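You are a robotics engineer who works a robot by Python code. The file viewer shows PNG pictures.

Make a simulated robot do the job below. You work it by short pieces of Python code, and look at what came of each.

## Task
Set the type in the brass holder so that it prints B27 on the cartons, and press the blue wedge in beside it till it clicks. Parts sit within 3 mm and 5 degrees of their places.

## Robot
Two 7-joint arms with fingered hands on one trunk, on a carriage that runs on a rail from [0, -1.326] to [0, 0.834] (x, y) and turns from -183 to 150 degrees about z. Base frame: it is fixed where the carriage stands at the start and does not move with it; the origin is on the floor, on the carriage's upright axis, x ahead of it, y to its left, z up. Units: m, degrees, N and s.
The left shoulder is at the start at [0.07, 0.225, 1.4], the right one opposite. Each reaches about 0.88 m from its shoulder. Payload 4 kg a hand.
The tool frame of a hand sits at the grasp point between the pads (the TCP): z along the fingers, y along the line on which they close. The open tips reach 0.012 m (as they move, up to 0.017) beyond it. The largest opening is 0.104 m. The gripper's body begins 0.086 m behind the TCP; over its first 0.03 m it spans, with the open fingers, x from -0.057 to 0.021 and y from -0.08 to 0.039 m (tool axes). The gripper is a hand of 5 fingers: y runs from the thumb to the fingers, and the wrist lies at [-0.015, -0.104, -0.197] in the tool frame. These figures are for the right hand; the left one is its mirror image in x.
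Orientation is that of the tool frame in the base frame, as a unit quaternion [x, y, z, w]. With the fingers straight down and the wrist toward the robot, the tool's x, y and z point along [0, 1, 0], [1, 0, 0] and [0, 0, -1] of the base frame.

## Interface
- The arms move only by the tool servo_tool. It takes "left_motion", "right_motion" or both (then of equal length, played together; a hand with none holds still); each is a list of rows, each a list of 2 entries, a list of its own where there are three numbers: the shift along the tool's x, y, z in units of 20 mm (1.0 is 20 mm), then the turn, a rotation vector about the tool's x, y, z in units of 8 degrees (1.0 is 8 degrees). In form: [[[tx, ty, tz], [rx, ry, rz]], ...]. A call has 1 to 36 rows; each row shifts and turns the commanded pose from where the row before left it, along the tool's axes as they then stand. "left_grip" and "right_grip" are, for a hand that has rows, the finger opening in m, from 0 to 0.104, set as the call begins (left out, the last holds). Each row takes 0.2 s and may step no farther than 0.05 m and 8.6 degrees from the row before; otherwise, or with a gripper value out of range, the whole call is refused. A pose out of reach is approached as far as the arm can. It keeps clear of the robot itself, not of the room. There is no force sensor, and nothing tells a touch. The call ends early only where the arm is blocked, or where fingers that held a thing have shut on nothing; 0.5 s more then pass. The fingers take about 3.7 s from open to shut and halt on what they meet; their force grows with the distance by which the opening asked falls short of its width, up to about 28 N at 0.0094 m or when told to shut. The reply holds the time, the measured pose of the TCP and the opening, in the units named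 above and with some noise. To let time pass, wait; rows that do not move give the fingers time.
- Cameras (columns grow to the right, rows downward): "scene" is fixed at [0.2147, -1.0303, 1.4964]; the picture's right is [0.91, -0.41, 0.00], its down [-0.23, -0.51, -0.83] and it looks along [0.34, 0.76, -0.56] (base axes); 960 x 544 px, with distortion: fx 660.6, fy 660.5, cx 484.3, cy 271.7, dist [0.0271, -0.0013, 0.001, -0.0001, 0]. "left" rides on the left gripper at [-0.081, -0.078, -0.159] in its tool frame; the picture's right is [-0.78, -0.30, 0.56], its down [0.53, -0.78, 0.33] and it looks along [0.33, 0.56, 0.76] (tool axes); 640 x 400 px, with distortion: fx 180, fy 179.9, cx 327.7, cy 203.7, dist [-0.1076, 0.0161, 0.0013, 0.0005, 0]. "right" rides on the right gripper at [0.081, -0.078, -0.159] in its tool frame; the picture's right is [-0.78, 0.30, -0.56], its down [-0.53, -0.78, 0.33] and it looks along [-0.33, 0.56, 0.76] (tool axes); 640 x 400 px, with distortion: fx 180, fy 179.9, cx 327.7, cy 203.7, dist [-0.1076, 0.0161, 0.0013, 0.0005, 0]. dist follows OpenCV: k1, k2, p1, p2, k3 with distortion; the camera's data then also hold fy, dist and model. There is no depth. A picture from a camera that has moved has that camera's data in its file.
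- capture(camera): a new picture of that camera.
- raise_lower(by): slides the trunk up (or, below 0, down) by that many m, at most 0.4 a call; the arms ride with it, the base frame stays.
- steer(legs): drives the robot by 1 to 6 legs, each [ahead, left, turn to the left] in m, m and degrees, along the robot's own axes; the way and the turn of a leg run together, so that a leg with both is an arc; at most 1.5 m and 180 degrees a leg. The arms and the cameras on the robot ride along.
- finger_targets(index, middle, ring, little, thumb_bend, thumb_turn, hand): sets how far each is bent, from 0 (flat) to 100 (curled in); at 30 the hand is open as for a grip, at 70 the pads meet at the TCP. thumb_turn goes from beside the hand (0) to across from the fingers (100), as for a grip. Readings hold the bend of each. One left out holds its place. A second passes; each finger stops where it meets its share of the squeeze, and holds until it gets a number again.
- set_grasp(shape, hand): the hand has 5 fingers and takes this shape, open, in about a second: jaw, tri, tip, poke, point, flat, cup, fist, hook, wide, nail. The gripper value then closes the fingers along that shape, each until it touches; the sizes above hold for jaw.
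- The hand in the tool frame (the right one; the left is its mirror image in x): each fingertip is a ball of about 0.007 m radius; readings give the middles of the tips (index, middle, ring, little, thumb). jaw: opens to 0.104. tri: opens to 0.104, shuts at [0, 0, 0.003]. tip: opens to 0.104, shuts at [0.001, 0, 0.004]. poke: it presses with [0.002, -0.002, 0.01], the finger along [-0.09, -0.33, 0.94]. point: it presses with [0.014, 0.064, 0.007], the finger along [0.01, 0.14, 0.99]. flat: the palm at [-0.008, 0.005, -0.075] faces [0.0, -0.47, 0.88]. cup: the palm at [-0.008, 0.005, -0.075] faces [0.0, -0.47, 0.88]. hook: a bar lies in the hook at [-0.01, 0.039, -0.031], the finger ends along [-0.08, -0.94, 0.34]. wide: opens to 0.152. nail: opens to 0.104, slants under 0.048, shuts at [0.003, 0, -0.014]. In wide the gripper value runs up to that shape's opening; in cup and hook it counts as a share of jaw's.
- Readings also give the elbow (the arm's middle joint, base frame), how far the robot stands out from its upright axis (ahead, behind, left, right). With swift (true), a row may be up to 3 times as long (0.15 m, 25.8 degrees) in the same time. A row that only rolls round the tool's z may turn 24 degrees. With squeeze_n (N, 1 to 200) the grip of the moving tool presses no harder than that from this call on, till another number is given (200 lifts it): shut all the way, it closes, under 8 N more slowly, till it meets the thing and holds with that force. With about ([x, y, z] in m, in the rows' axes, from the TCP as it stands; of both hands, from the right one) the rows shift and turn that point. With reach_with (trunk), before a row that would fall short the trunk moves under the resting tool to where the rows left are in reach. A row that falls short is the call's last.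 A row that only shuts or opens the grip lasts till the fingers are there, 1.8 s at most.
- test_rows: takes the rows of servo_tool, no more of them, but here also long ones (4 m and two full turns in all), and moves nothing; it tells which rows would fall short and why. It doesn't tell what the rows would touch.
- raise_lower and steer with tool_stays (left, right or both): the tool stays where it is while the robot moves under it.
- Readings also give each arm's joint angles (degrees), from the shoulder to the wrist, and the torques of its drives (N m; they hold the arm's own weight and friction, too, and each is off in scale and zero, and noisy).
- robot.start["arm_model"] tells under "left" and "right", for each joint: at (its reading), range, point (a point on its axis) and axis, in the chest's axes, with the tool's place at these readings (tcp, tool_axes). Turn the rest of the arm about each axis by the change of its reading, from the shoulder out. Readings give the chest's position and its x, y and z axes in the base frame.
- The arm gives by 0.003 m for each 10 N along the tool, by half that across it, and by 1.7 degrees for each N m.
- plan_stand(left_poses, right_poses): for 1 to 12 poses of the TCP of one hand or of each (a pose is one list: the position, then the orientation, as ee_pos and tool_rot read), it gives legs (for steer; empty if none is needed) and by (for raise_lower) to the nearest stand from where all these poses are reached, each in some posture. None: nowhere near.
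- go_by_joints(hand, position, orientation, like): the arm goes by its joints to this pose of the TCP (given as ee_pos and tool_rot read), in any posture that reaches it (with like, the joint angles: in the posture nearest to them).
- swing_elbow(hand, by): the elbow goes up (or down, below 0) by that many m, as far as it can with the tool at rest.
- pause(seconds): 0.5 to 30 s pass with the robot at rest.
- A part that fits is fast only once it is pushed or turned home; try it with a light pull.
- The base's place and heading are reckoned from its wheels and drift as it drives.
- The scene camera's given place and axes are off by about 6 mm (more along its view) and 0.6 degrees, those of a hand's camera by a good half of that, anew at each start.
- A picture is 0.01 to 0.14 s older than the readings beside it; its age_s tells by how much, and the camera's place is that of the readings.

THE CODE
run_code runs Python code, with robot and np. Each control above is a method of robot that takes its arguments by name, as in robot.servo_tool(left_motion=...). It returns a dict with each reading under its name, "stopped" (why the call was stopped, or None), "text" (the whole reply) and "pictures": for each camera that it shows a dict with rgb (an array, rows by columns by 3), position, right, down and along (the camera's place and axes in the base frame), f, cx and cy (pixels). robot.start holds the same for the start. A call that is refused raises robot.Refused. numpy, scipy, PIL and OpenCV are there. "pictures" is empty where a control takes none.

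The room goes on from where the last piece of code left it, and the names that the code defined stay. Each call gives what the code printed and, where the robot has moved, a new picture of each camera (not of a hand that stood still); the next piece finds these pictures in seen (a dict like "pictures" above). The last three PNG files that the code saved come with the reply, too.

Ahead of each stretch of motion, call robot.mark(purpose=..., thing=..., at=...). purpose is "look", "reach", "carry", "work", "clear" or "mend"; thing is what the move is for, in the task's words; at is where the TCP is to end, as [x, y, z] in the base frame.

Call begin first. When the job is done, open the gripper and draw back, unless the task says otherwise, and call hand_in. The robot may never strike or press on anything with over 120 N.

Request:
begin()

```text
The code runs in /workdir/runs/start0.
time_s: 0.0
left_ee_pos: [0.4494, -0.03, 1.1349]
left_tool_rot: [0.707, 0.707, 0.001, 0.0]
left_opening: 0.1035
left_shape: jaw
left_bend: [30.0, 30.0, 30.0, 30.0, 30.0, 97.0]
left_fingertips: [[-0.0064, 0.0586, 0.0025], [0.0114, 0.059, 0.0041], [0.0283, 0.06, -0.0001], [0.0431, 0.0564, -0.0192], [-0.0005, -0.0592, 0.0025]]
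left_joint angles: [39.4, 5.5, -57.0, 118.5, 5.5, -115.2, 59.4]
left_joint torques: [12.17, -3.54, 4.31, 4.07, -0.58, 0.42, 0.09]
left_elbow: [0.2929, 0.2413, 1.1433]
right_ee_pos: [0.3223, -0.4089, 1.0978]
right_tool_rot: [0.707, 0.707, 0.0, -0.001]
right_opening: 0.1035
right_shape: jaw
right_bend: [30.0, 30.0, 30.0, 30.0, 30.0, 97.0]
right_fingertips: [[0.0052, 0.058, 0.0032], [-0.0114, 0.0593, 0.0043], [-0.0271, 0.059, 0.0003], [-0.0432, 0.0566, -0.0183], [-0.0003, -0.0596, 0.0026]]
right_joint angles: [-31.1, 30.2, 42.3, 139.0, 50.3, -82.8, -0.1]
right_joint torques: [-0.28, 5.03, 2.29, 5.75, -0.02, 0.82, 0.08]
right_elbow: [-0.0656, -0.4041, 1.1469]
trunk travel left (down, up): [-0.895, 0.045]
robot x, y, heading: [-0.0037, 0.0002, -0.2]
stands out: [0.526, 0.228, 1.054, 1.546]
chest position: [0.0, 0.0, 1.3994]
chest axes: [[1.0, 0.0, 0.0], [0.0, 1.0, 0.0], [0.0, 0.0, 1.0]]
at 0 s; pictures: scene, right, left
```

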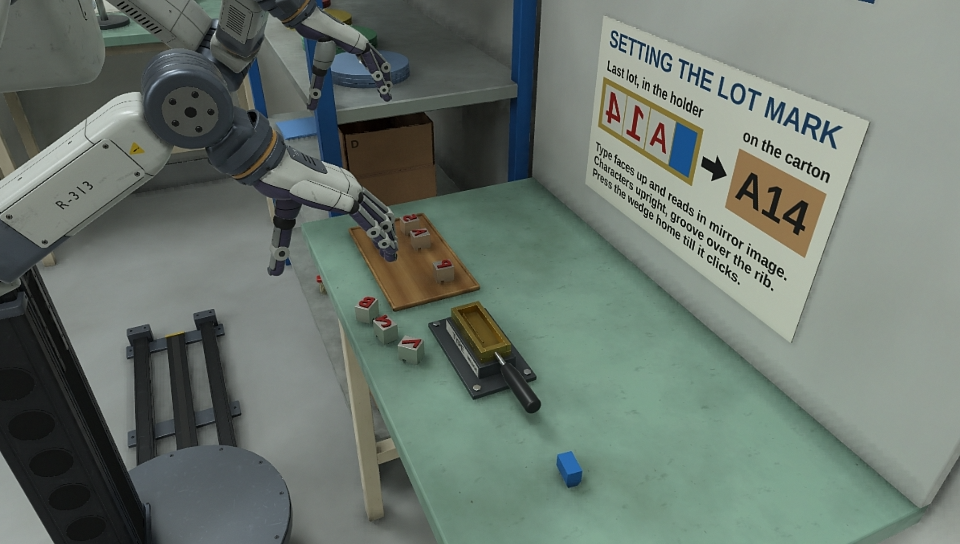

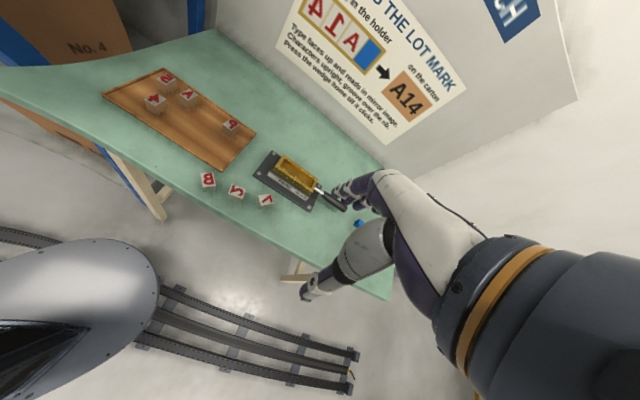

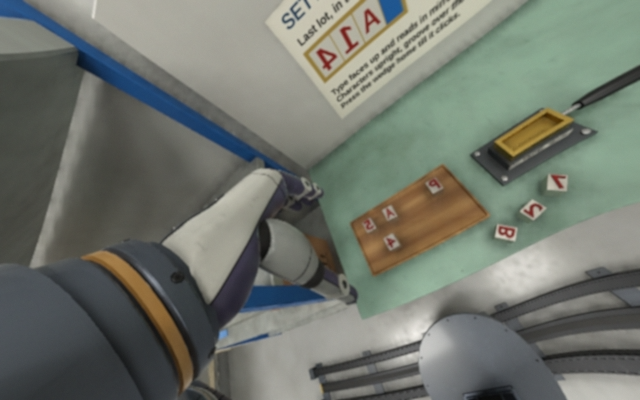

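```python
import cv2, json
from PIL import Image
from scipy.spatial.transform import Rotation as Rot
S=robot.start
print(S.keys())
for k,v in S['pictures'].items():
    print(k,{a:(b if a!='rgb' else b.shape) for a,b in v.items()})
print(S['arm_model'])
def crop(p,x0,y0,x1,y1,s,name):
    im=p['rgb'] if isinstance(p,dict) else p
    c=im[y0:y1,x0:x1]
    c=cv2.resize(c,None,fx=s,fy=s,interpolation=cv2.INTER_CUBIC)
    Image.fromarray(c).save(name)
P0=S['pictures']
crop(P0['scene'],330,190,570,420,5,'a.png')
crop(P0['left'],340,90,640,290,4,'b.png')
crop(P0['right'],130,50,390,250,5,'c.png')
```

```text
dict_keys(['stopped', 'text', 'time_s', 'left_ee_pos', 'left_tool_rot', 'left_opening', 'left_shape', 'left_bend', 'left_fingertips', 'left_joint angles', 'left_joint torques', 'left_elbow', 'right_ee_pos', 'right_tool_rot', 'right_opening', 'right_shape', 'right_bend', 'right_fingertips', 'right_joint angles', 'right_joint torques', 'right_elbow', 'trunk travel left (down, up)', 'robot x, y, heading', 'stands out', 'chest position', 'chest axes', 'pictures', 'arm_model'])
scene {'position': array([ 0.2147, -1.0303,  1.4964]), 'right': array([ 0.9108, -0.4129,  0.    ]), 'down': array([-0.2303, -0.5079, -0.8301]), 'along': array([ 0.3427,  0.756 , -0.5577]), 'f': 660.6, 'cx': 484.3, 'cy': 271.7, 'fy': 660.5, 'dist': array([ 0.0271, -0.0013,  0.001 , -0.0001,  0.    ]), 'model': 'radial', 'age_s': 0.033, 'rgb': (544, 960, 3)}
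right {'position': array([ 0.2439, -0.3271,  1.2564]), 'right': array([ 0.2966, -0.7762,  0.5563]), 'down': array([-0.777 , -0.5349, -0.332 ]), 'along': array([ 0.5553, -0.3337, -0.7618]), 'f': 180.0, 'cx': 327.7, 'cy': 203.7, 'fy': 179.9, 'dist': array([-0.1076,  0.0161,  0.0013,  0.0005,  0.    ]), 'model': 'radial', 'age_s': 0.052, 'rgb': (400, 640, 3)}
left {'position': array([ 0.372 , -0.1103,  1.2926]), 'right': array([-0.297 , -0.7757, -0.5568]), 'down': array([-0.7763,  0.5357, -0.3323]), 'along': array([ 0.5561,  0.3336, -0.7612]), 'f': 180.0, 'cx': 327.7, 'cy': 203.7, 'fy': 179.9, 'dist': array([-0.1076,  0.0161,  0.0013,  0.0005,  0.    ]), 'model': 'radial', 'age_s': 0.05, 'rgb': (400, 640, 3)}
{'left': {'at': [39.44, 5.46, -57.04, 118.49, 5.54, -115.17, 59.43], 'range': [[-66.0, 170.0], [-23.0, 147.0], [-147.0, 147.0], [2.0, 144.0], [-164.0, 164.0], [-115.0, 115.0], [-172.0, 172.0]], 'point': [[0.07, 0.155, 0.0], [0.07, 0.225, 0.0], [0.1345, 0.2347, -0.0784], [0.2944, 0.2407, -0.2557], [0.3215, 0.1546, -0.2034], [0.346, -0.0151, -0.0693], [0.379, -0.015, -0.1132]], 'axis': [[0.0, -1.0, 0.0], [0.7723, 0.0, 0.6353], [-0.6324, -0.0952, 0.7688], [-0.615, -0.5416, -0.573], [-0.1123, 0.7795, -0.6162], [-0.6875, -0.5087, -0.5182], [-0.6015, -0.0007, 0.7989]], 'slides': [False, False, False, False, False, False, False], 'tcp': [0.4503, -0.0299, -0.2666], 'tool_axes': [[-0.0006, 1.0, 0.0005], [1.0, 0.0006, -0.0004], [-0.0004, 0.0005, -1.0]]}, 'right': {'at': [-31.13, 30.23, 42.27, 138.97, 50.26, -82.81, -0.1], 'range': [[-66.0, 170.0], [-23.0, 147.0], [-147.0, 147.0], [2.0, 144.0], [-164.0, 164.0], [-115.0, 115.0], [-172.0, 172.0]], 'point': [[0.07, -0.155, 0.0], [0.07, -0.225, 0.0], [0.0244, -0.2764, -0.0754], [-0.0657, -0.4078, -0.2533], [0.0295, -0.4233, -0.2135],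 [0.2183, -0.4237, -0.1054], [0.2514, -0.4237, -0.1493]], 'axis': [[0.0, -1.0, 0.0], [-0.856, 0.0, 0.517], [-0.4467, -0.5034, -0.7396], [-0.3831, -0.6394, 0.6666], [0.8677, -0.0018, 0.497], [-0.0015, -1.0, -0.001], [0.6017, 0.0, -0.7987]], 'slides': [False, False, False, False, False, False, False], 'tcp': [0.3227, -0.4087, -0.3026], 'tool_axes': [[0.0, 1.0, 0.0], [1.0, 0.0, -0.0001], [-0.0001, 0.0, -1.0]]}}
at 0 s; pictures: a.png, b.png, c.png
```

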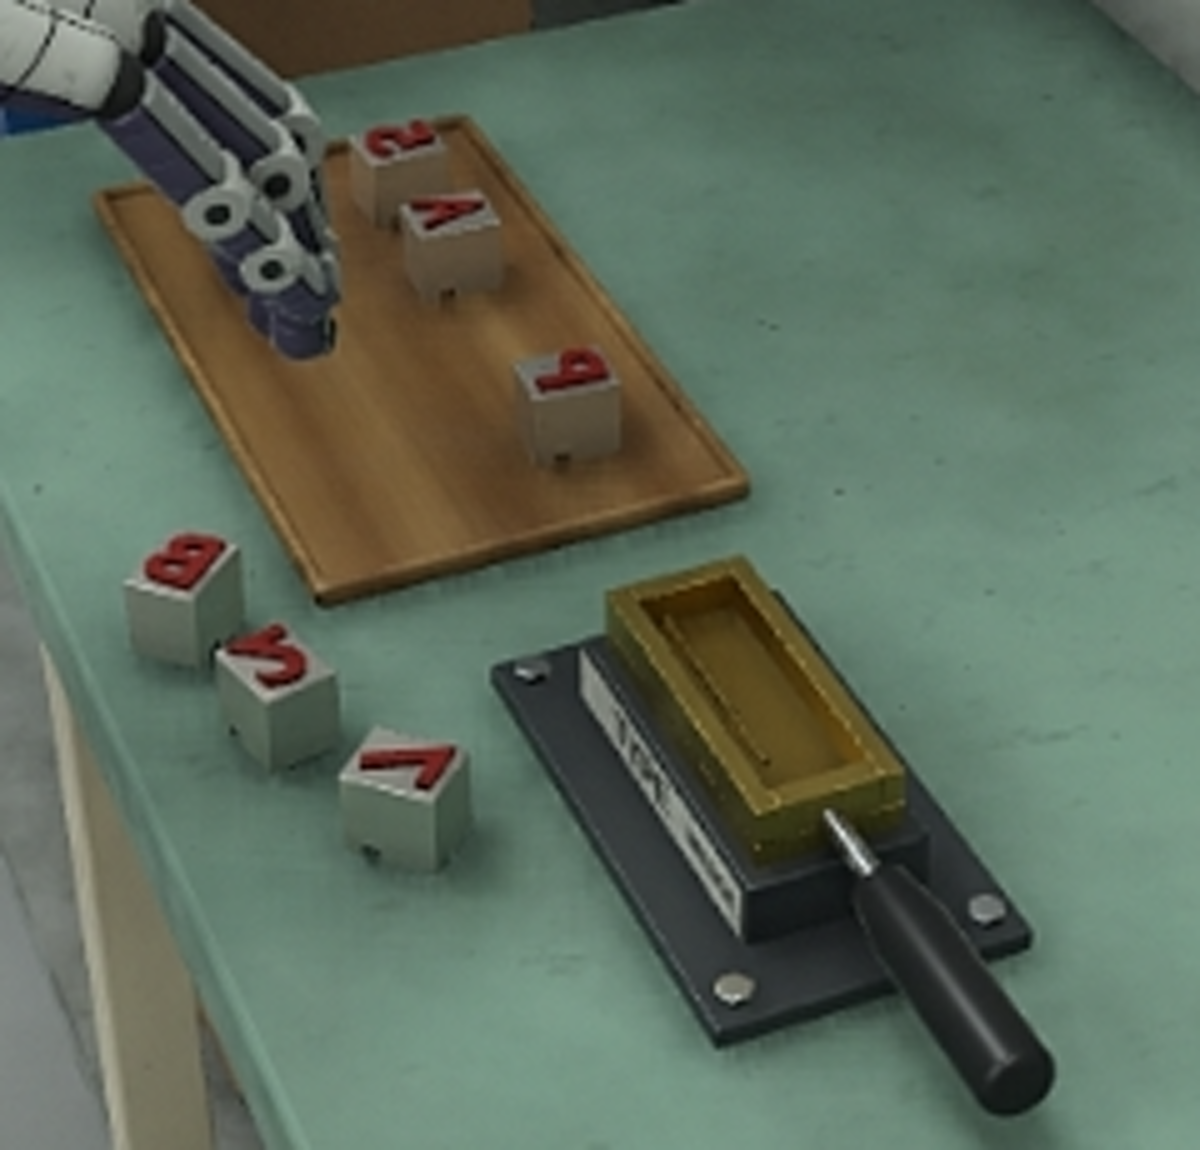

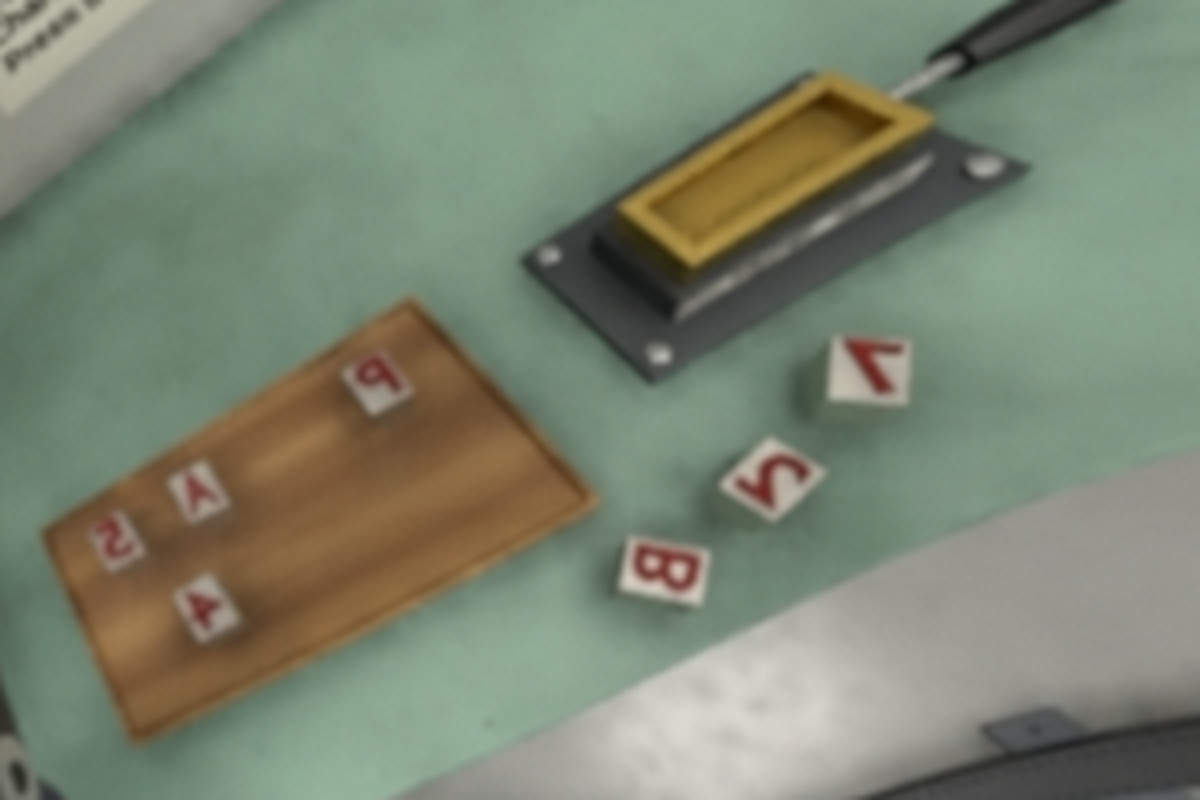

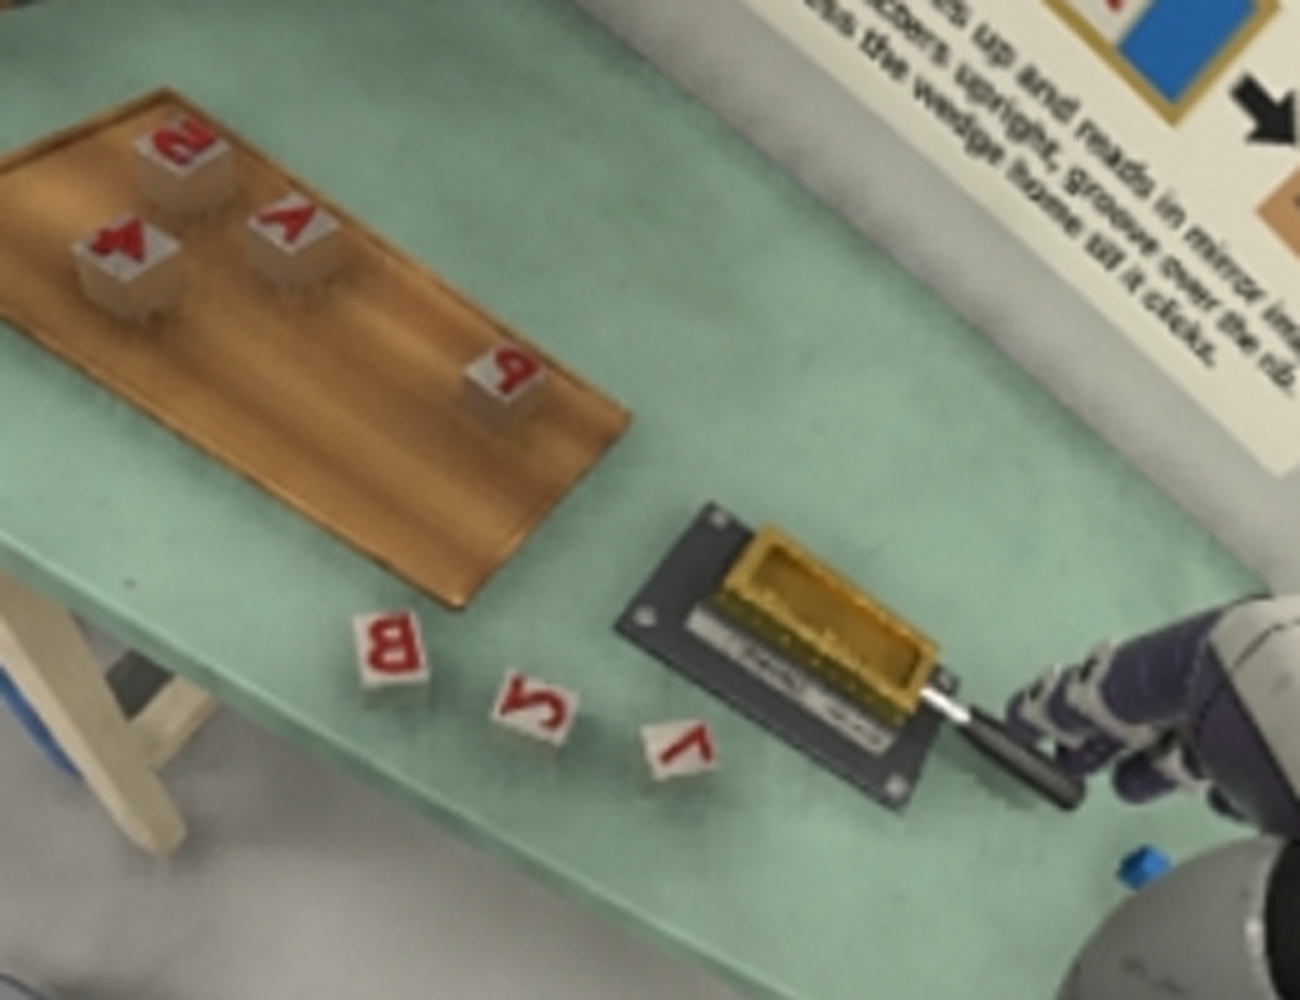

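```python
def avg(cam,n=8):
    ims=[];p=None
    for i in range(n):
        r=robot.capture(camera=cam)
        p=r['pictures'][cam]; ims.append(p['rgb'].astype(np.float32))
    q=dict(p); q['rgb']=np.clip(np.mean(ims,0)+0.5,0,255).astype(np.uint8); q['f32']=np.mean(ims,0)
    return q
A0={c:avg(c) for c in ['scene','left','right']}
r=robot.capture(camera='scene'); print(r['text'][:300])
crop(A0['scene'],570,0,890,350,3,'a.png')
crop(A0['scene'],420,290,550,420,9,'b.png')
crop(A0['scene'],540,440,600,500,14,'c.png')
```

```text
taken
at 0 s; pictures: a.png, b.png, c.png
```

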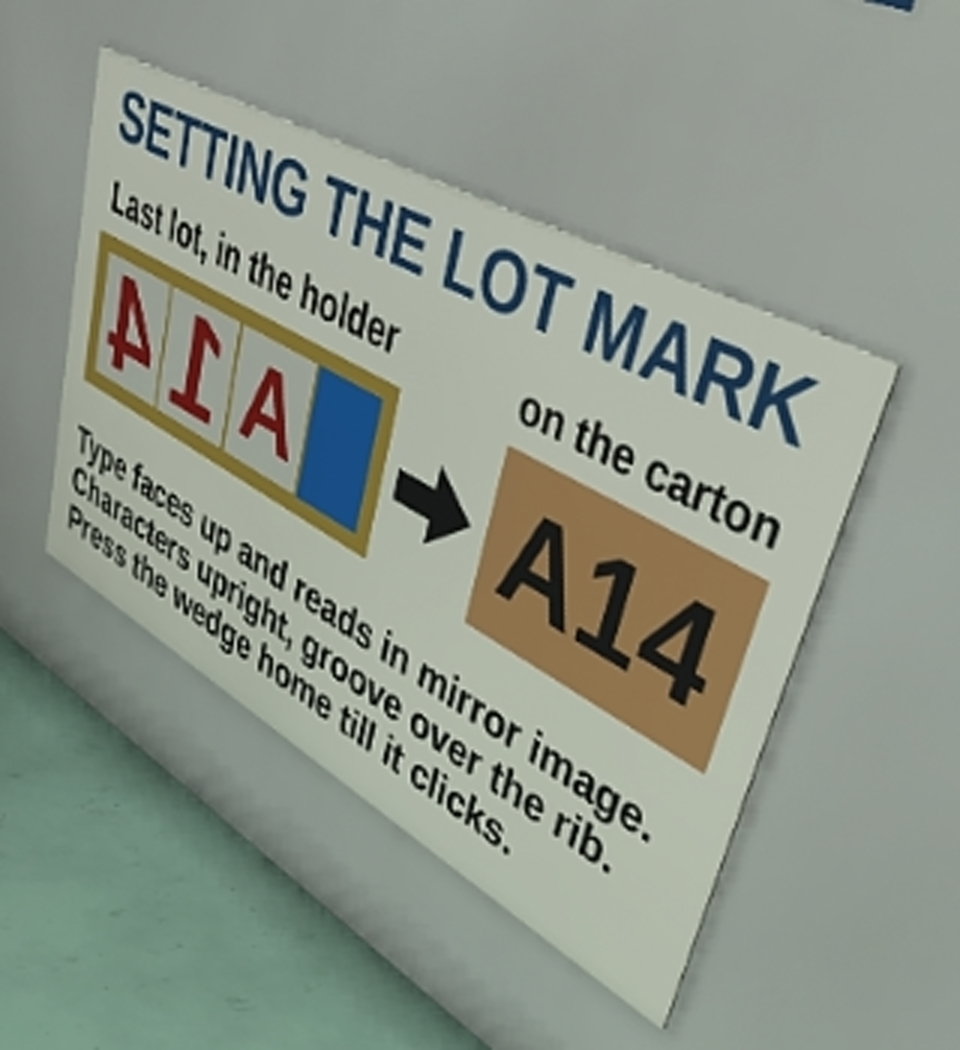

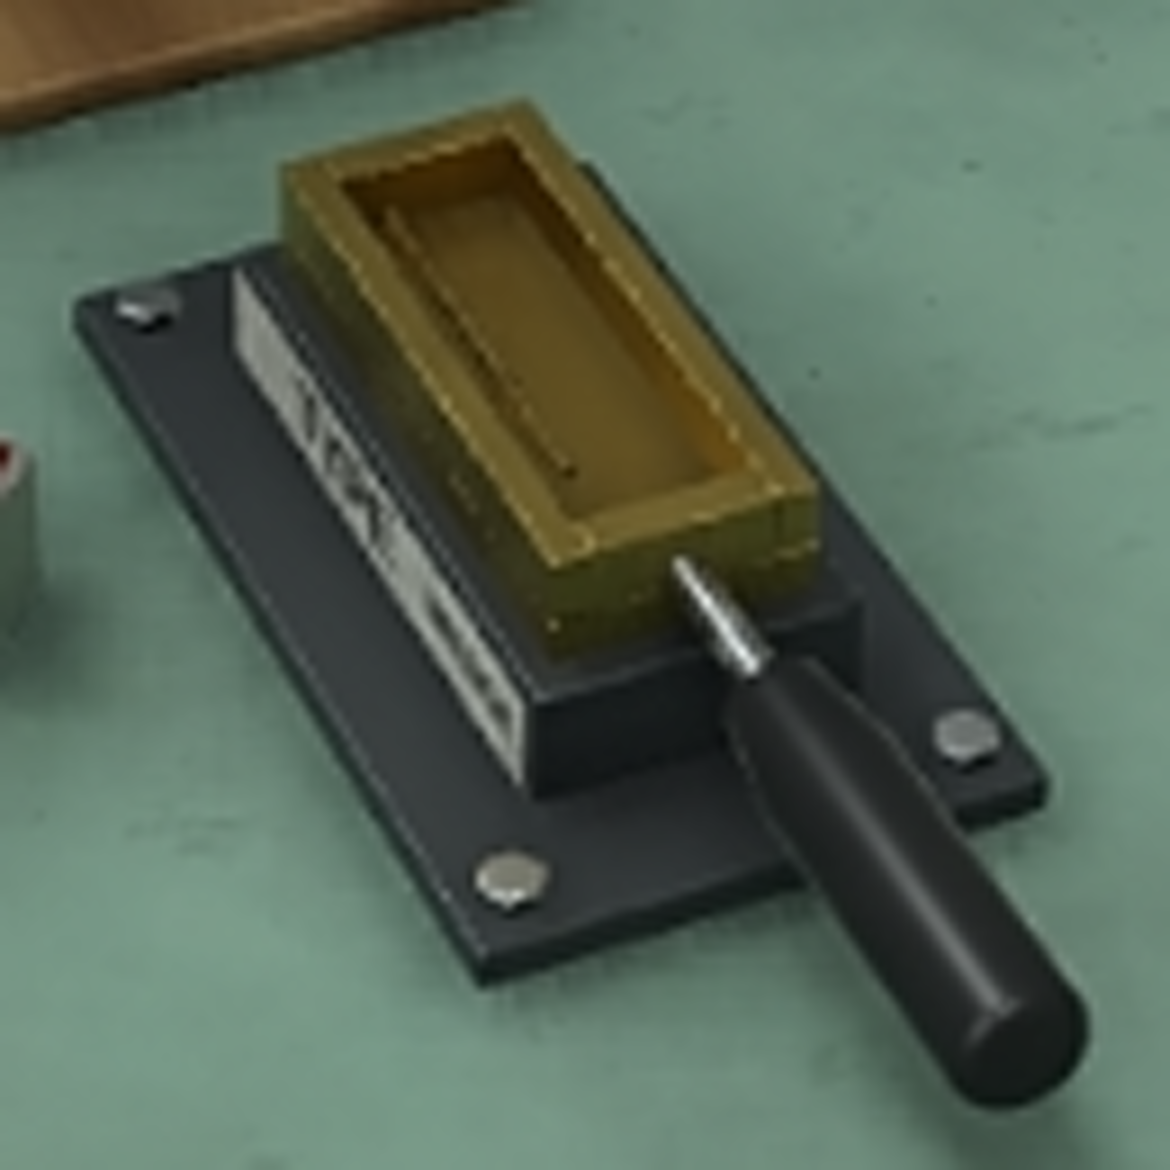

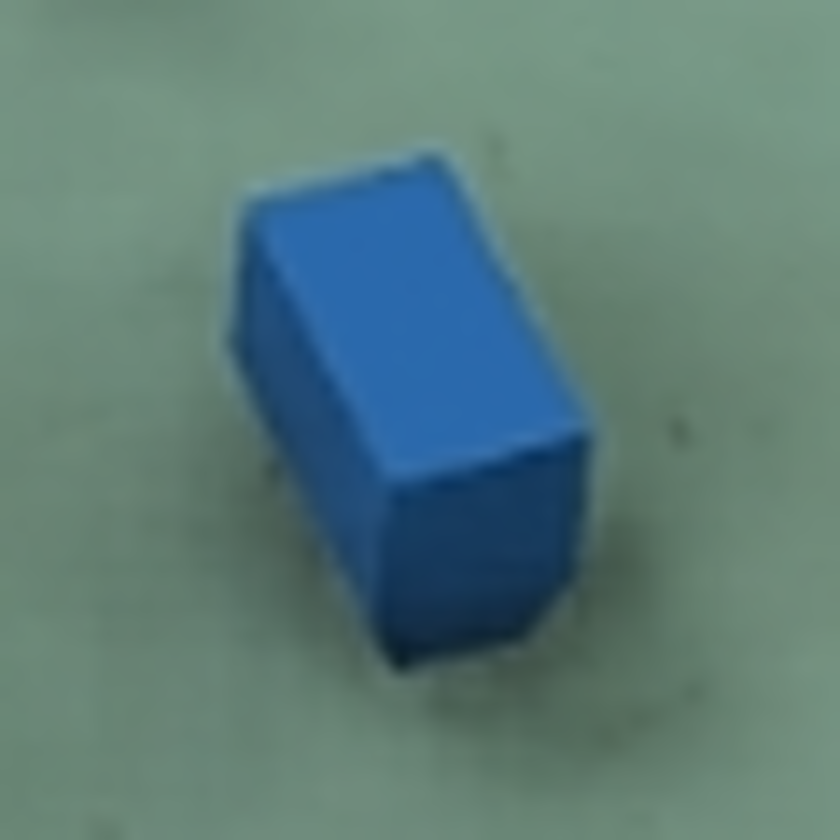

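```python
def K(p): return np.array([[p['f'],0,p['cx']],[0,p['fy'],p['cy']],[0,0,1.]])
def Rc(p):
    M=np.array([p['right'],p['down'],p['along']]).T
    U,_,V=np.linalg.svd(M); return U@V
def ray(p,uv):
    n=cv2.undistortPointsIter(np.array(uv,float).reshape(-1,1,2),K(p),np.array(p['dist']),None,None,(3,100,1e-10)).reshape(-1,2)
    d=np.c_[n,np.ones(len(n))]@Rc(p).T
    d/=np.linalg.norm(d,axis=1)[:,None]
    return d if np.ndim(uv)>1 else d[0]
def proj(p,X):
    X=np.array(X,float); one=X.ndim==1
    Xc=(X.reshape(-1,3)-p['position'])@Rc(p)
    uv=cv2.projectPoints(Xc,np.zeros(3),np.zeros(3),K(p),np.array(p['dist']))[0].reshape(-1,2)
    return uv[0] if one else uv
def onz(p,uv,z):
    d=ray(p,uv); o=np.array(p['position'])
    return o+d*((z-o[2])/d[...,2])[...,None]
def tri(obs):
    A=np.zeros((3,3));b=np.zeros(3)
    for p,uv in obs:
        d=ray(p,uv);M=np.eye(3)-np.outer(d,d);A+=M;b+=M@p['position']
    X=np.linalg.solve(A,b)
    return X,[np.round(proj(p,X)-uv,1) for p,uv in obs]
def gcrop(p,x0,y0,x1,y1,s,name,step=10,pts=None,lines=None,gain=1.0):
    im=p['rgb'] if isinstance(p,dict) else p
    c=cv2.resize(im[y0:y1,x0:x1],None,fx=s,fy=s,interpolation=cv2.INTER_CUBIC)
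    c=np.clip(c.astype(float)*gain,0,255).astype(np.uint8).copy()
    T=lambda u,v:(int(round((u-x0+.5)*s-.5)),int(round((v-y0+.5)*s-.5)))
    if step:
        for u in range((x0//step+1)*step,x1,step):
            x=T(u,0)[0]; cv2.line(c,(x,0),(x,8),(255,255,0),1); cv2.putText(c,str(u),(x-12,20),0,.4,(255,255,0),1)
        for v in range((y0//step+1)*step,y1,step):
            y=T(0,v)[1]; cv2.line(c,(0,y),(8,y),(255,255,0),1); cv2.putText(c,str(v),(10,y+4),0,.4,(255,255,0),1)
    if pts is not None:
        for u,v in pts: cv2.drawMarker(c,T(u,v),(255,0,255),cv2.MARKER_CROSS,9,1)
    if lines is not None:
        for a,b in lines: cv2.line(c,T(*a),T(*b),(0,255,255),1,cv2.LINE_AA)
    if name: Image.fromarray(c).save(name)
    return c
def uncrop(x0,y0,s): return lambda x,y:np.array([(x+.5)/s-.5+x0,(y+.5)/s-.5+y0])
gcrop(A0['scene'],345,285,435,375,12,'a.png')
gcrop(A0['left'],460,95,610,250,7,'b.png')
gcrop(A0['right'],190,140,340,220,8,'c.png')
```

```text
at 0 s; pictures: a.png, b.png, c.png
```

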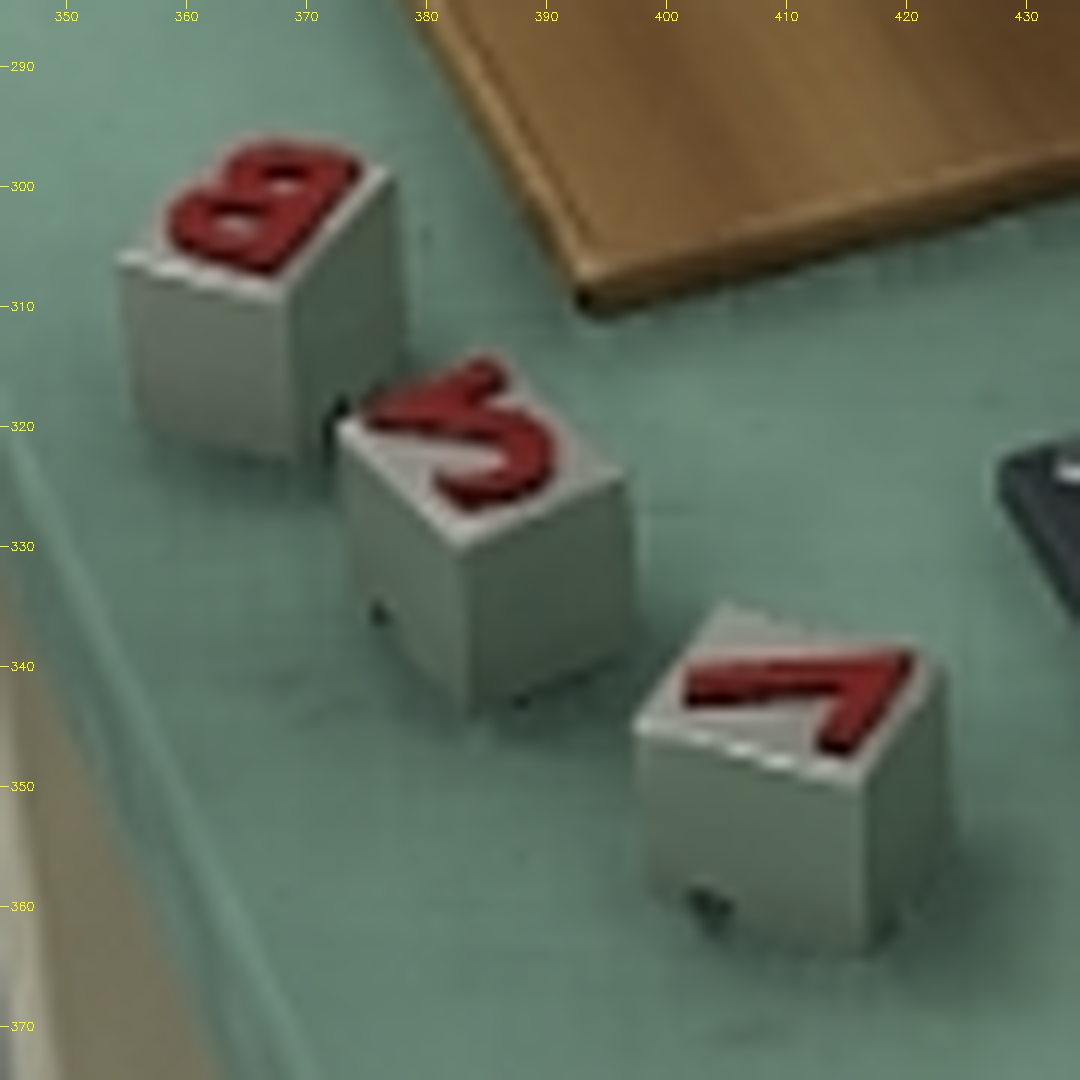

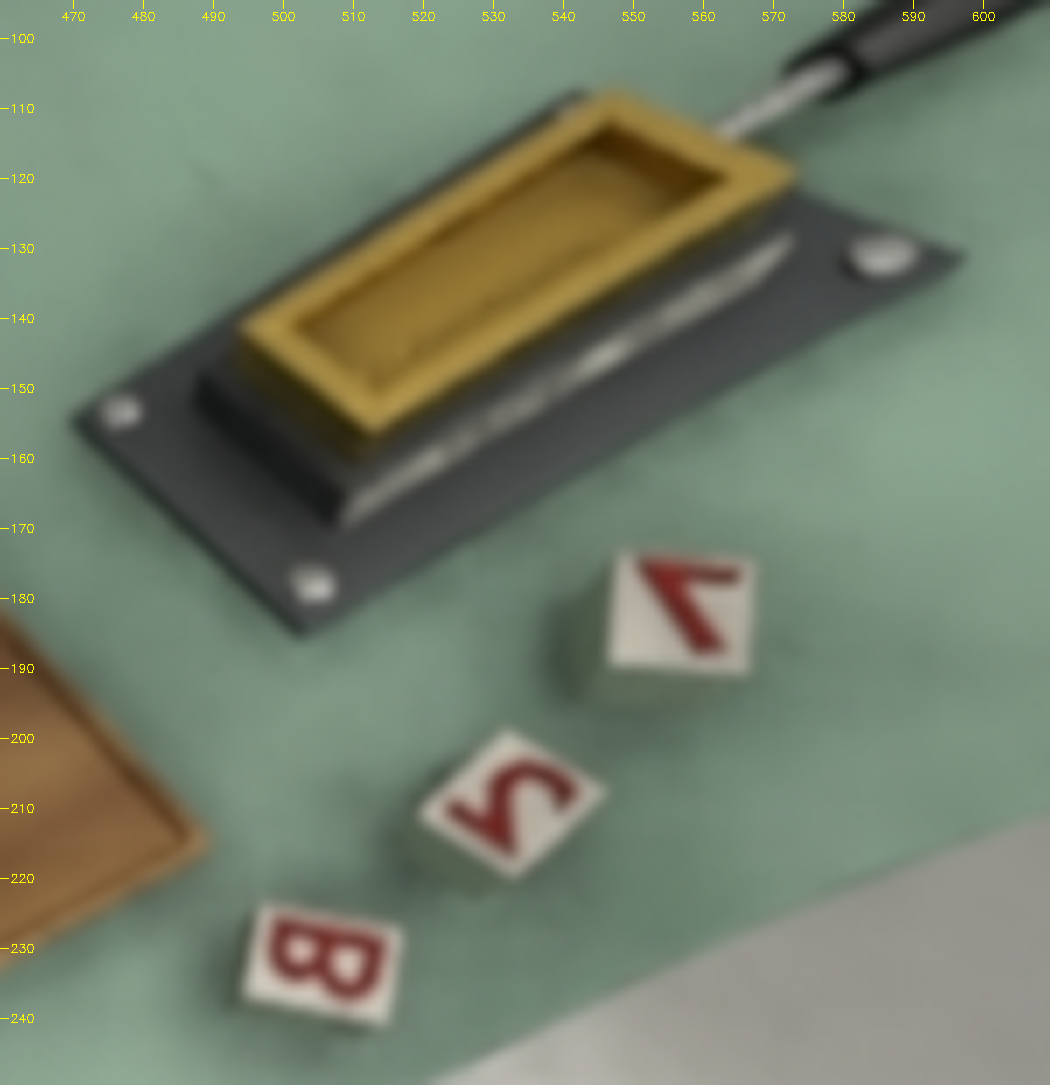

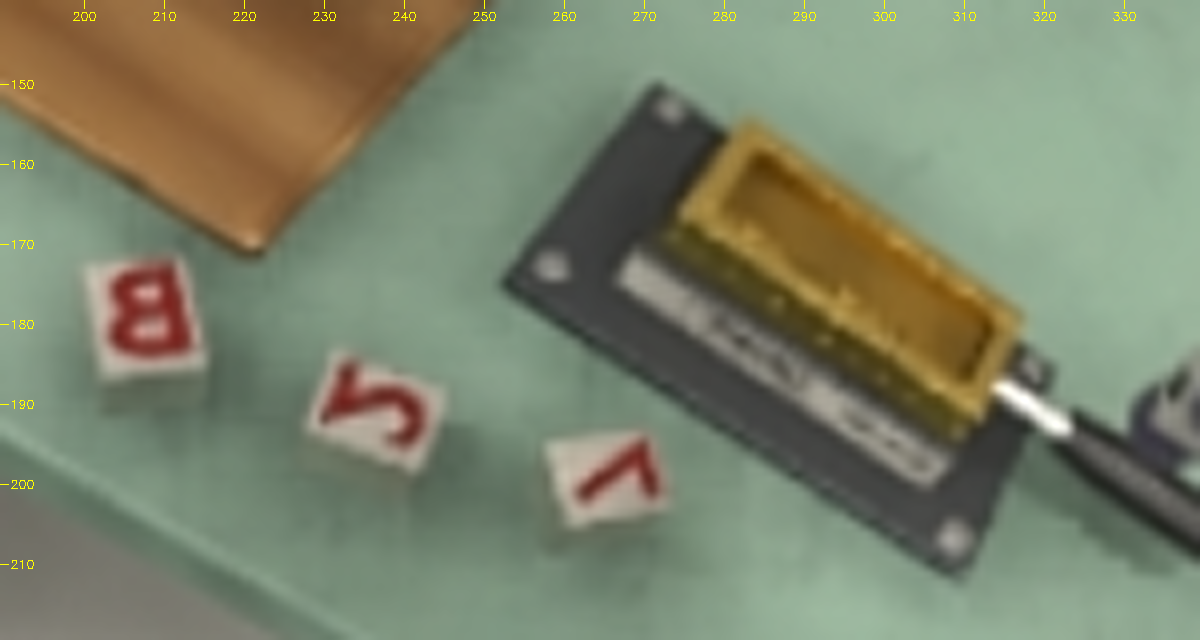

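```python
s1=uncrop(420,290,9); s2=uncrop(345,285,12); l1=uncrop(460,95,7); r1=uncrop(190,140,8)
OBS={
'Ho_rp':dict(scene=s1(281,167),left=l1(374,432),right=r1(679,209)),
'Ho_wp':dict(scene=s1(522,97),left=l1(238,326),right=r1(750,118)),
'Ho_wm':dict(scene=s1(820,487),left=l1(613,88),right=r1(1024,320)),
'Ho_rm':dict(scene=s1(555,565),left=l1(802,173),right=r1(975,416)),
'Hi_rp':dict(scene=s1(338,183),left=l1(378,390)),
'Hi_wp':dict(scene=s1(510,135),left=l1(293,325),right=r1(760,150)),
'Hi_wm':dict(scene=s1(752,468),left=l1(610,122),right=r1(998,322)),
'Hi_rm':dict(scene=s1(567,520),left=l1(733,178),right=r1(964,381)),
'Sc_rp':dict(scene=s1(148,303),left=l1(314,586),right=r1(551,266)),
'Sc_rm':dict(scene=s1(511,876),left=l1(882,255),right=r1(955,538)),
'Sc_wm':dict(scene=s1(967,733),right=r1(1033,368)),
'Sc_wp':dict(left=l1(121,412),right=r1(670,108)),
'Pl_rp':dict(scene=s1(73,303),left=l1(303,635),right=r1(500,283)),
'Pl_rm':dict(scene=s1(481,962),left=l1(966,257),right=r1(962,576)),
'B_tr':dict(scene=s2(392,171),left=l1(262,902),right=r1(182,255)),
'B_br':dict(scene=s2(283,294),left=l1(404,929),right=r1(207,366)),
'B_bl':dict(scene=s2(118,259),left=l1(387,1025),right=r1(103,376)),
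'B_tl':dict(left=l1(243,995),right=r1(84,263)),
'2_tr':dict(scene=s2(459,545),left=l1(608,792),right=r1(416,473)),
'2_br':dict(scene=s2(336,427),left=l1(514,879),right=r1(304,429)),
'2_bl':dict(scene=s2(500,355),left=l1(418,812),right=r1(337,350)),
'2_tl':dict(scene=s2(628,472),left=l1(509,729),right=r1(447,388)),
'7_tr':dict(scene=s2(856,780),left=l1(757,557),right=r1(672,511)),
'7_br':dict(scene=s2(635,723),left=l1(750,675),right=r1(566,527)),
'7_bl':dict(scene=s2(726,603),left=l1(609,664),right=r1(544,440)),
'7_tl':dict(scene=s2(944,659),left=l1(620,549),right=r1(648,431)),
}
np.set_printoptions(precision=4,suppress=True,linewidth=160)
X0={}
for k,o in OBS.items():
    X,e=tri([(A0[c],uv) for c,uv in o.items()]); X0[k]=X; print(k,X,e)
```

```text
Ho_rp [ 0.4904 -0.3187  0.923 ] [array([ 3.9, -1. ]), array([3.2, 2. ]), array([-1. , -0.9])]
Ho_wp [ 0.5334 -0.3186  0.9234] [array([ 4.3, -0.8]), array([3.9, 2.2]), array([-1.2, -1.7])]
Ho_wm [ 0.5343 -0.4231  0.9216] [array([ 3.7, -1.3]), array([3.5, 2.6]), array([-0.1, -1.1])]
Ho_rm [ 0.4913 -0.4226  0.9218] [array([ 3.8, -1.6]), array([3.7, 2.6]), array([-0.1, -0.6])]
Hi_rp [ 0.4981 -0.3246  0.9238] [array([ 4. , -2.3]), array([2.3, 3.1])]
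Hi_wp [ 0.5261 -0.3272  0.9233] [array([ 3.5, -0.5]), array([3.2, 2.1]), array([-0.7, -1.5])]
Hi_wm [ 0.5269 -0.4154  0.9219] [array([ 3.7, -1.2]), array([3.7, 2.4]), array([-0.3, -1.1])]
Hi_rm [ 0.4977 -0.4145  0.9229] [array([ 4.4, -2.2]), array([3.6, 2.7]), array([-0.3, -0.3])]
Sc_rp [ 0.4748 -0.298   0.8856] [array([ 4.3, -1. ]), array([3.1, 2. ]), array([-1.2, -0.6])]
Sc_rm [ 0.4752 -0.444   0.8845] [array([ 4.3, -1.6]), array([4.5, 2.6]), array([-0.2, -0.6])]
Sc_wm [ 0.5448 -0.445   0.8862] [array([ 0.8, -1. ]), array([-0.3,  0.6])]
Sc_wp [ 0.5596 -0.3008  0.8738] [array([0. , 0.8]), array([ 0.6, -0.3])]
Pl_rp [ 0.4651 -0.2886  0.8811] [array([ 4.4, -0.5]), array([3.5, 2.4]), array([-1.2, -1.3])]
Pl_rm [ 0.467  -0.4533  0.8798] [array([ 4.8, -2.1]), array([4.5, 2.8]), array([-0.1, -0.2])]
B_tr [ 0.4087 -0.2275  0.9026] [array([ 5.2, -0.4]), array([3.5, 2.8]), array([-1.9, -0.8])]
B_br [ 0.3882 -0.2483  0.9029] [array([5.1, 0. ]), array([4. , 2.8]), array([-1.9, -1.1])]
B_bl [ 0.3721 -0.2317  0.902 ] [array([5.4, 0.1]), array([4. , 2.6]), array([-2.5, -0.8])]
B_tl [ 0.3996 -0.2119  0.8897] [array([-0., -0.]), array([-0.,  0.])]
2_tr [ 0.3935 -0.3022  0.9017] [array([ 4.9, -0.3]), array([4.5, 2.9]), array([-1.3, -0.9])]
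2_br [ 0.3871 -0.2745  0.9017] [array([ 5.2, -0.3]), array([4.2, 2.5]), array([-2. , -0.7])]
2_bl [ 0.4095 -0.2692  0.9022] [array([ 5.2, -0.4]), array([4. , 2.7]), array([-1.8, -0.8])]
2_tl [ 0.4163 -0.2969  0.9025] [array([ 4.9, -0.9]), array([3.6, 2.6]), array([-1.3, -0.4])]
7_tr [ 0.4223 -0.3615  0.9022] [array([ 5.1, -0.9]), array([5.3, 3.1]), array([-0.8, -0.9])]
7_br [ 0.4021 -0.3407  0.9014] [array([ 4.7, -0.7]), array([4.6, 2.8]), array([-0.9, -0.6])]
7_bl [ 0.4189 -0.3239  0.9014] [array([ 4.6, -0.9]), array([3.7, 2.2]), array([-1.2, -0.4])]
7_tl [ 0.4388 -0.3451  0.9022] [array([ 4.8, -0.9]), array([4.3, 2.9]), array([-0.8, -0.9])]
at 0 s; pictures: none, as the robot has not moved
```

```python
for i in range(4):
    r=robot.capture(camera='right'); p=r['pictures']['right']; print(p['position'],p['along'],p['age_s'], list(r.keys()))
from scipy.optimize import least_squares
def adj(p,d):
    q=dict(p); R=Rc(p); q['position']=np.array(p['position'])+R@d[:3]; R2=R@Rot.from_rotvec(d[3:]).as_matrix()
    q['right'],q['down'],q['along']=R2.T; return q
names=list(OBS); cams=['scene','left','right']
sig={'scene':np.r_[.004,.004,.008,[np.radians(.45)]*3],'left':np.r_[.0025,.0025,.004,[np.radians(.28)]*3],'right':np.r_[.0025,.0025,.004,[np.radians(.28)]*3]}
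def res(x):
    C={c:adj(A0[c],x[6*i:6*i+6]) for i,c in enumerate(cams)}
    X=x[18:].reshape(-1,3); out=[x[6*i:6*i+6]/sig[c] for i,c in enumerate(cams)]
    for c in cams:
        idx=[j for j,n in enumerate(names) if c in OBS[n]]
        out.append(((proj(C[c],X[idx])-np.array([OBS[names[j]][c] for j in idx]))/.4).ravel())
    return np.concatenate(out)
x0=np.r_[np.zeros(18),np.array([X0[n] for n in names]).ravel()]
sol=least_squares(res,x0,x_scale=1e-3); print(sol.cost)
for i,c in enumerate(cams): print(c,sol.x[6*i:6*i+3]*1e3,np.degrees(sol.x[6*i+3:6*i+6]))
X1=dict(zip(names,sol.x[18:].reshape(-1,3)))
for n in names: print(n,X1[n])
C1={c:adj(A0[c],sol.x[6*i:6*i+6]) for i,c in enumerate(cams)}
```

```text
[ 0.2439 -0.3271  1.2564] [ 0.5553 -0.3337 -0.7618] 0.052 ['stopped', 'text', 'taken', 'pictures']
[ 0.2439 -0.3271  1.2564] [ 0.5553 -0.3337 -0.7618] 0.052 ['stopped', 'text', 'taken', 'pictures']
[ 0.2439 -0.3271  1.2564] [ 0.5553 -0.3337 -0.7618] 0.052 ['stopped', 'text', 'taken', 'pictures']
[ 0.2439 -0.3271  1.2564] [ 0.5553 -0.3337 -0.7618] 0.052 ['stopped', 'text', 'taken', 'pictures']
26.259405219663567
scene [ 2.6992  0.2229 -0.3299] [-0.2004  0.5593 -0.3922]
left [1.8825 1.1302 1.9118] [-0.094  -0.0544  0.2978]
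right [ 0.3045 -1.3445 -4.8087] [ 0.076   0.0072 -0.0447]
Ho_rp [ 0.4969 -0.3194  0.9149]
Ho_wp [ 0.5406 -0.3189  0.9155]
Ho_wm [ 0.5411 -0.4257  0.9147]
Ho_rm [ 0.4972 -0.4254  0.9147]
Hi_rp [ 0.5041 -0.3277  0.9154]
Hi_wp [ 0.5333 -0.328   0.9157]
Hi_wm [ 0.5336 -0.4177  0.9148]
Hi_rm [ 0.5036 -0.4173  0.9155]
Sc_rp [ 0.4812 -0.2981  0.8766]
Sc_rm [ 0.4811 -0.4466  0.8768]
Sc_wm [ 0.557  -0.4469  0.8771]
Sc_wp [ 0.5557 -0.2974  0.8784]
Pl_rp [ 0.4714 -0.2883  0.8722]
Pl_rm [ 0.4724 -0.4563  0.8719]
B_tr [ 0.4139 -0.2259  0.8937]
B_br [ 0.3931 -0.2469  0.8943]
B_bl [ 0.3768 -0.2301  0.8933]
B_tl [ 0.398  -0.2092  0.8932]
2_tr [ 0.3985 -0.3019  0.8932]
2_br [ 0.3919 -0.2737  0.8931]
2_bl [ 0.4148 -0.2684  0.8934]
2_tl [ 0.4215 -0.2968  0.8939]
7_tr [ 0.4278 -0.3622  0.8939]
7_br [ 0.4072 -0.3413  0.8932]
7_bl [ 0.4241 -0.3244  0.893 ]
7_tl [ 0.4444 -0.3458  0.8939]
at 0 s; pictures: none, as the robot has not moved
```

```python
R0=np.array([[0,1,0],[1,0,0],[0,0,-1.]]).T
def Ry(yaw): return Rot.from_euler('z',yaw,degrees=True).as_matrix()@R0
CMD=dict(p=np.array(S['right_ee_pos']),R=R0.copy())
def rows_from(poses,p=None,R=None):
    p=CMD['p'] if p is None else p; R=CMD['R'] if R is None else R
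    rows=[]
    for q,Q in poses:
        rows.append([(R.T@(q-p)/.02).tolist(),(np.degrees(Rot.from_matrix(R.T@Q).as_rotvec())/8).tolist()]); p,R=q,Q
    return rows
def line(p0,Ra,p1,Rb,n,ease=True):
    w=Rot.from_matrix(Ra.T@Rb).as_rotvec(); out=[]
    for i in range(1,n+1):
        s=i/n
        if ease: s=.5*s+.5*(.5-.5*np.cos(np.pi*s))
        out.append((p0+(np.array(p1)-p0)*s,Ra@Rot.from_rotvec(w*s).as_matrix()))
    return out
LOG=[]
def yawof(R): return np.degrees(np.arctan2(R[1,1],R[0,1]))
def show(r):
    Rm=Rot.from_quat(r['right_tool_rot']).as_matrix()
    print('t',r['time_s'],'stopped',r['stopped'],'pos',r['right_ee_pos'],'err mm',np.round((np.array(r['right_ee_pos'])-CMD['p'])*1e3,1),'yaw %.2f'%yawof(Rm),'rot err',np.round(np.degrees(Rot.from_matrix(Rm@CMD['R'].T).as_rotvec()),2),'open',r['right_opening'])
    print(' tips',r['right_fingertips'],'bend',r['right_bend']); print(' q',r['right_joint angles'],'tau',r['right_joint torques'],'chest',r['chest position'])
def play(poses,**kw):
    r=robot.servo_tool(right_motion=rows_from(poses),**kw)
    CMD['p'],CMD['R']=np.array(poses[-1][0]),poses[-1][1]
    LOG.append((r,dict(CMD))); show(r); return r
seq=[((.426,-.343,.95),-46),((.426,-.343,.896),-46),((.426,-.343,.96),-46),((.519,-.34,.96),0),((.519,-.34,.93),0),((.519,-.34,.96),0),
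((.407,-.285,.95),-77),((.407,-.285,.896),-77),((.407,-.285,.96),-77),((.519,-.364,.96),0),((.519,-.364,.93),0),
((.395,-.228,.95),45),((.395,-.228,.896),45),((.519,-.388,.96),0),((.519,-.388,.93),0)]
s3=uncrop(540,440,14)
Wt=onz(C1['scene'],[s3(243,203),s3(440,150),s3(596,428),s3(388,488)],.892); print(Wt,Wt.mean(0))
print(onz(C1['scene'],[s3(398,672),s3(530,640)],.867))
seq+=[((Wt.mean(0)[0],Wt.mean(0)[1],.95),75),((Wt.mean(0)[0],Wt.mean(0)[1],.895),75),((.519,-.408,.96),0)]
t=robot.test_rows(right_motion=rows_from([(np.array(p),Ry(y)) for p,y in seq])); print(t['text'])
```

```text
[[ 0.5152 -0.5993  0.892 ]
 [ 0.533  -0.6011  0.892 ]
 [ 0.5298 -0.6309  0.892 ]
 [ 0.5114 -0.6292  0.892 ]] [ 0.5224 -0.6151  0.892 ]
[[ 0.5149 -0.6288  0.867 ]
 [ 0.5264 -0.6304  0.867 ]]
right hand would fall short: row 16, 17, 18 (row 16: the arm is stretched; short by 0.043 m and 14.0 degrees; another posture of the arm reaches the last pose; with reach_with the robot looks for a place from which the rows are in reach)
right fingertips at the last pose, as now bent (base frame): [[0.577, -0.402, 0.957], [0.578, -0.419, 0.956], [0.578, -0.436, 0.96], [0.576, -0.451, 0.979], [0.46, -0.408, 0.958]]
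at 0 s; pictures: scene
```

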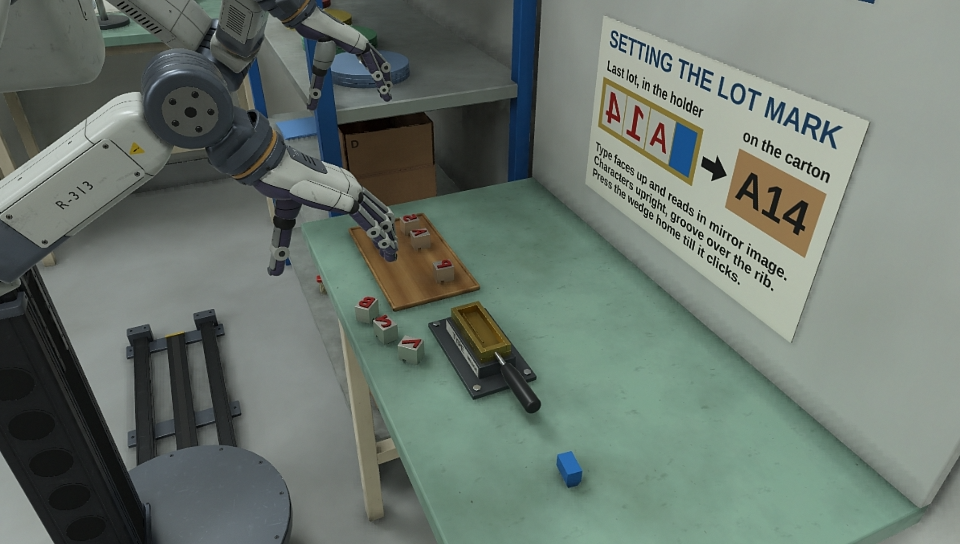

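```python
seq2=seq[:15]+[((.519,-.388,.97),0),((.5224,-.6151,.95),-97),((.5224,-.6151,.895),-97),((.5224,-.6151,.96),-97),((.519,-.408,.96),0)]
t=robot.test_rows(right_motion=rows_from([(np.array(p),Ry(y)) for p,y in seq2])); print(t['text'])
gcrop(A0['scene'],240,130,420,310,6,'a.png')
gcrop(A0['right'],280,150,440,320,6,'b.png',pts=proj(C1['right'],np.array(S['right_ee_pos'])+np.array(S['right_fingertips'])@R0.T))
gcrop(A0['scene'],240,0,420,310,4,'c.png',pts=proj(C1['scene'],np.r_[np.array(S['right_ee_pos'])+np.array(S['right_fingertips'])@R0.T,np.array(S['left_ee_pos'])+np.array(S['left_fingertips'])@R0.T]))
```

```text
every row is in reach
right fingertips at the last pose, as now bent (base frame): [[0.577, -0.402, 0.957], [0.578, -0.419, 0.956], [0.578, -0.436, 0.96], [0.576, -0.451, 0.979], [0.46, -0.408, 0.958]]
at 0 s; pictures: scene, a.png, b.png, c.png
```

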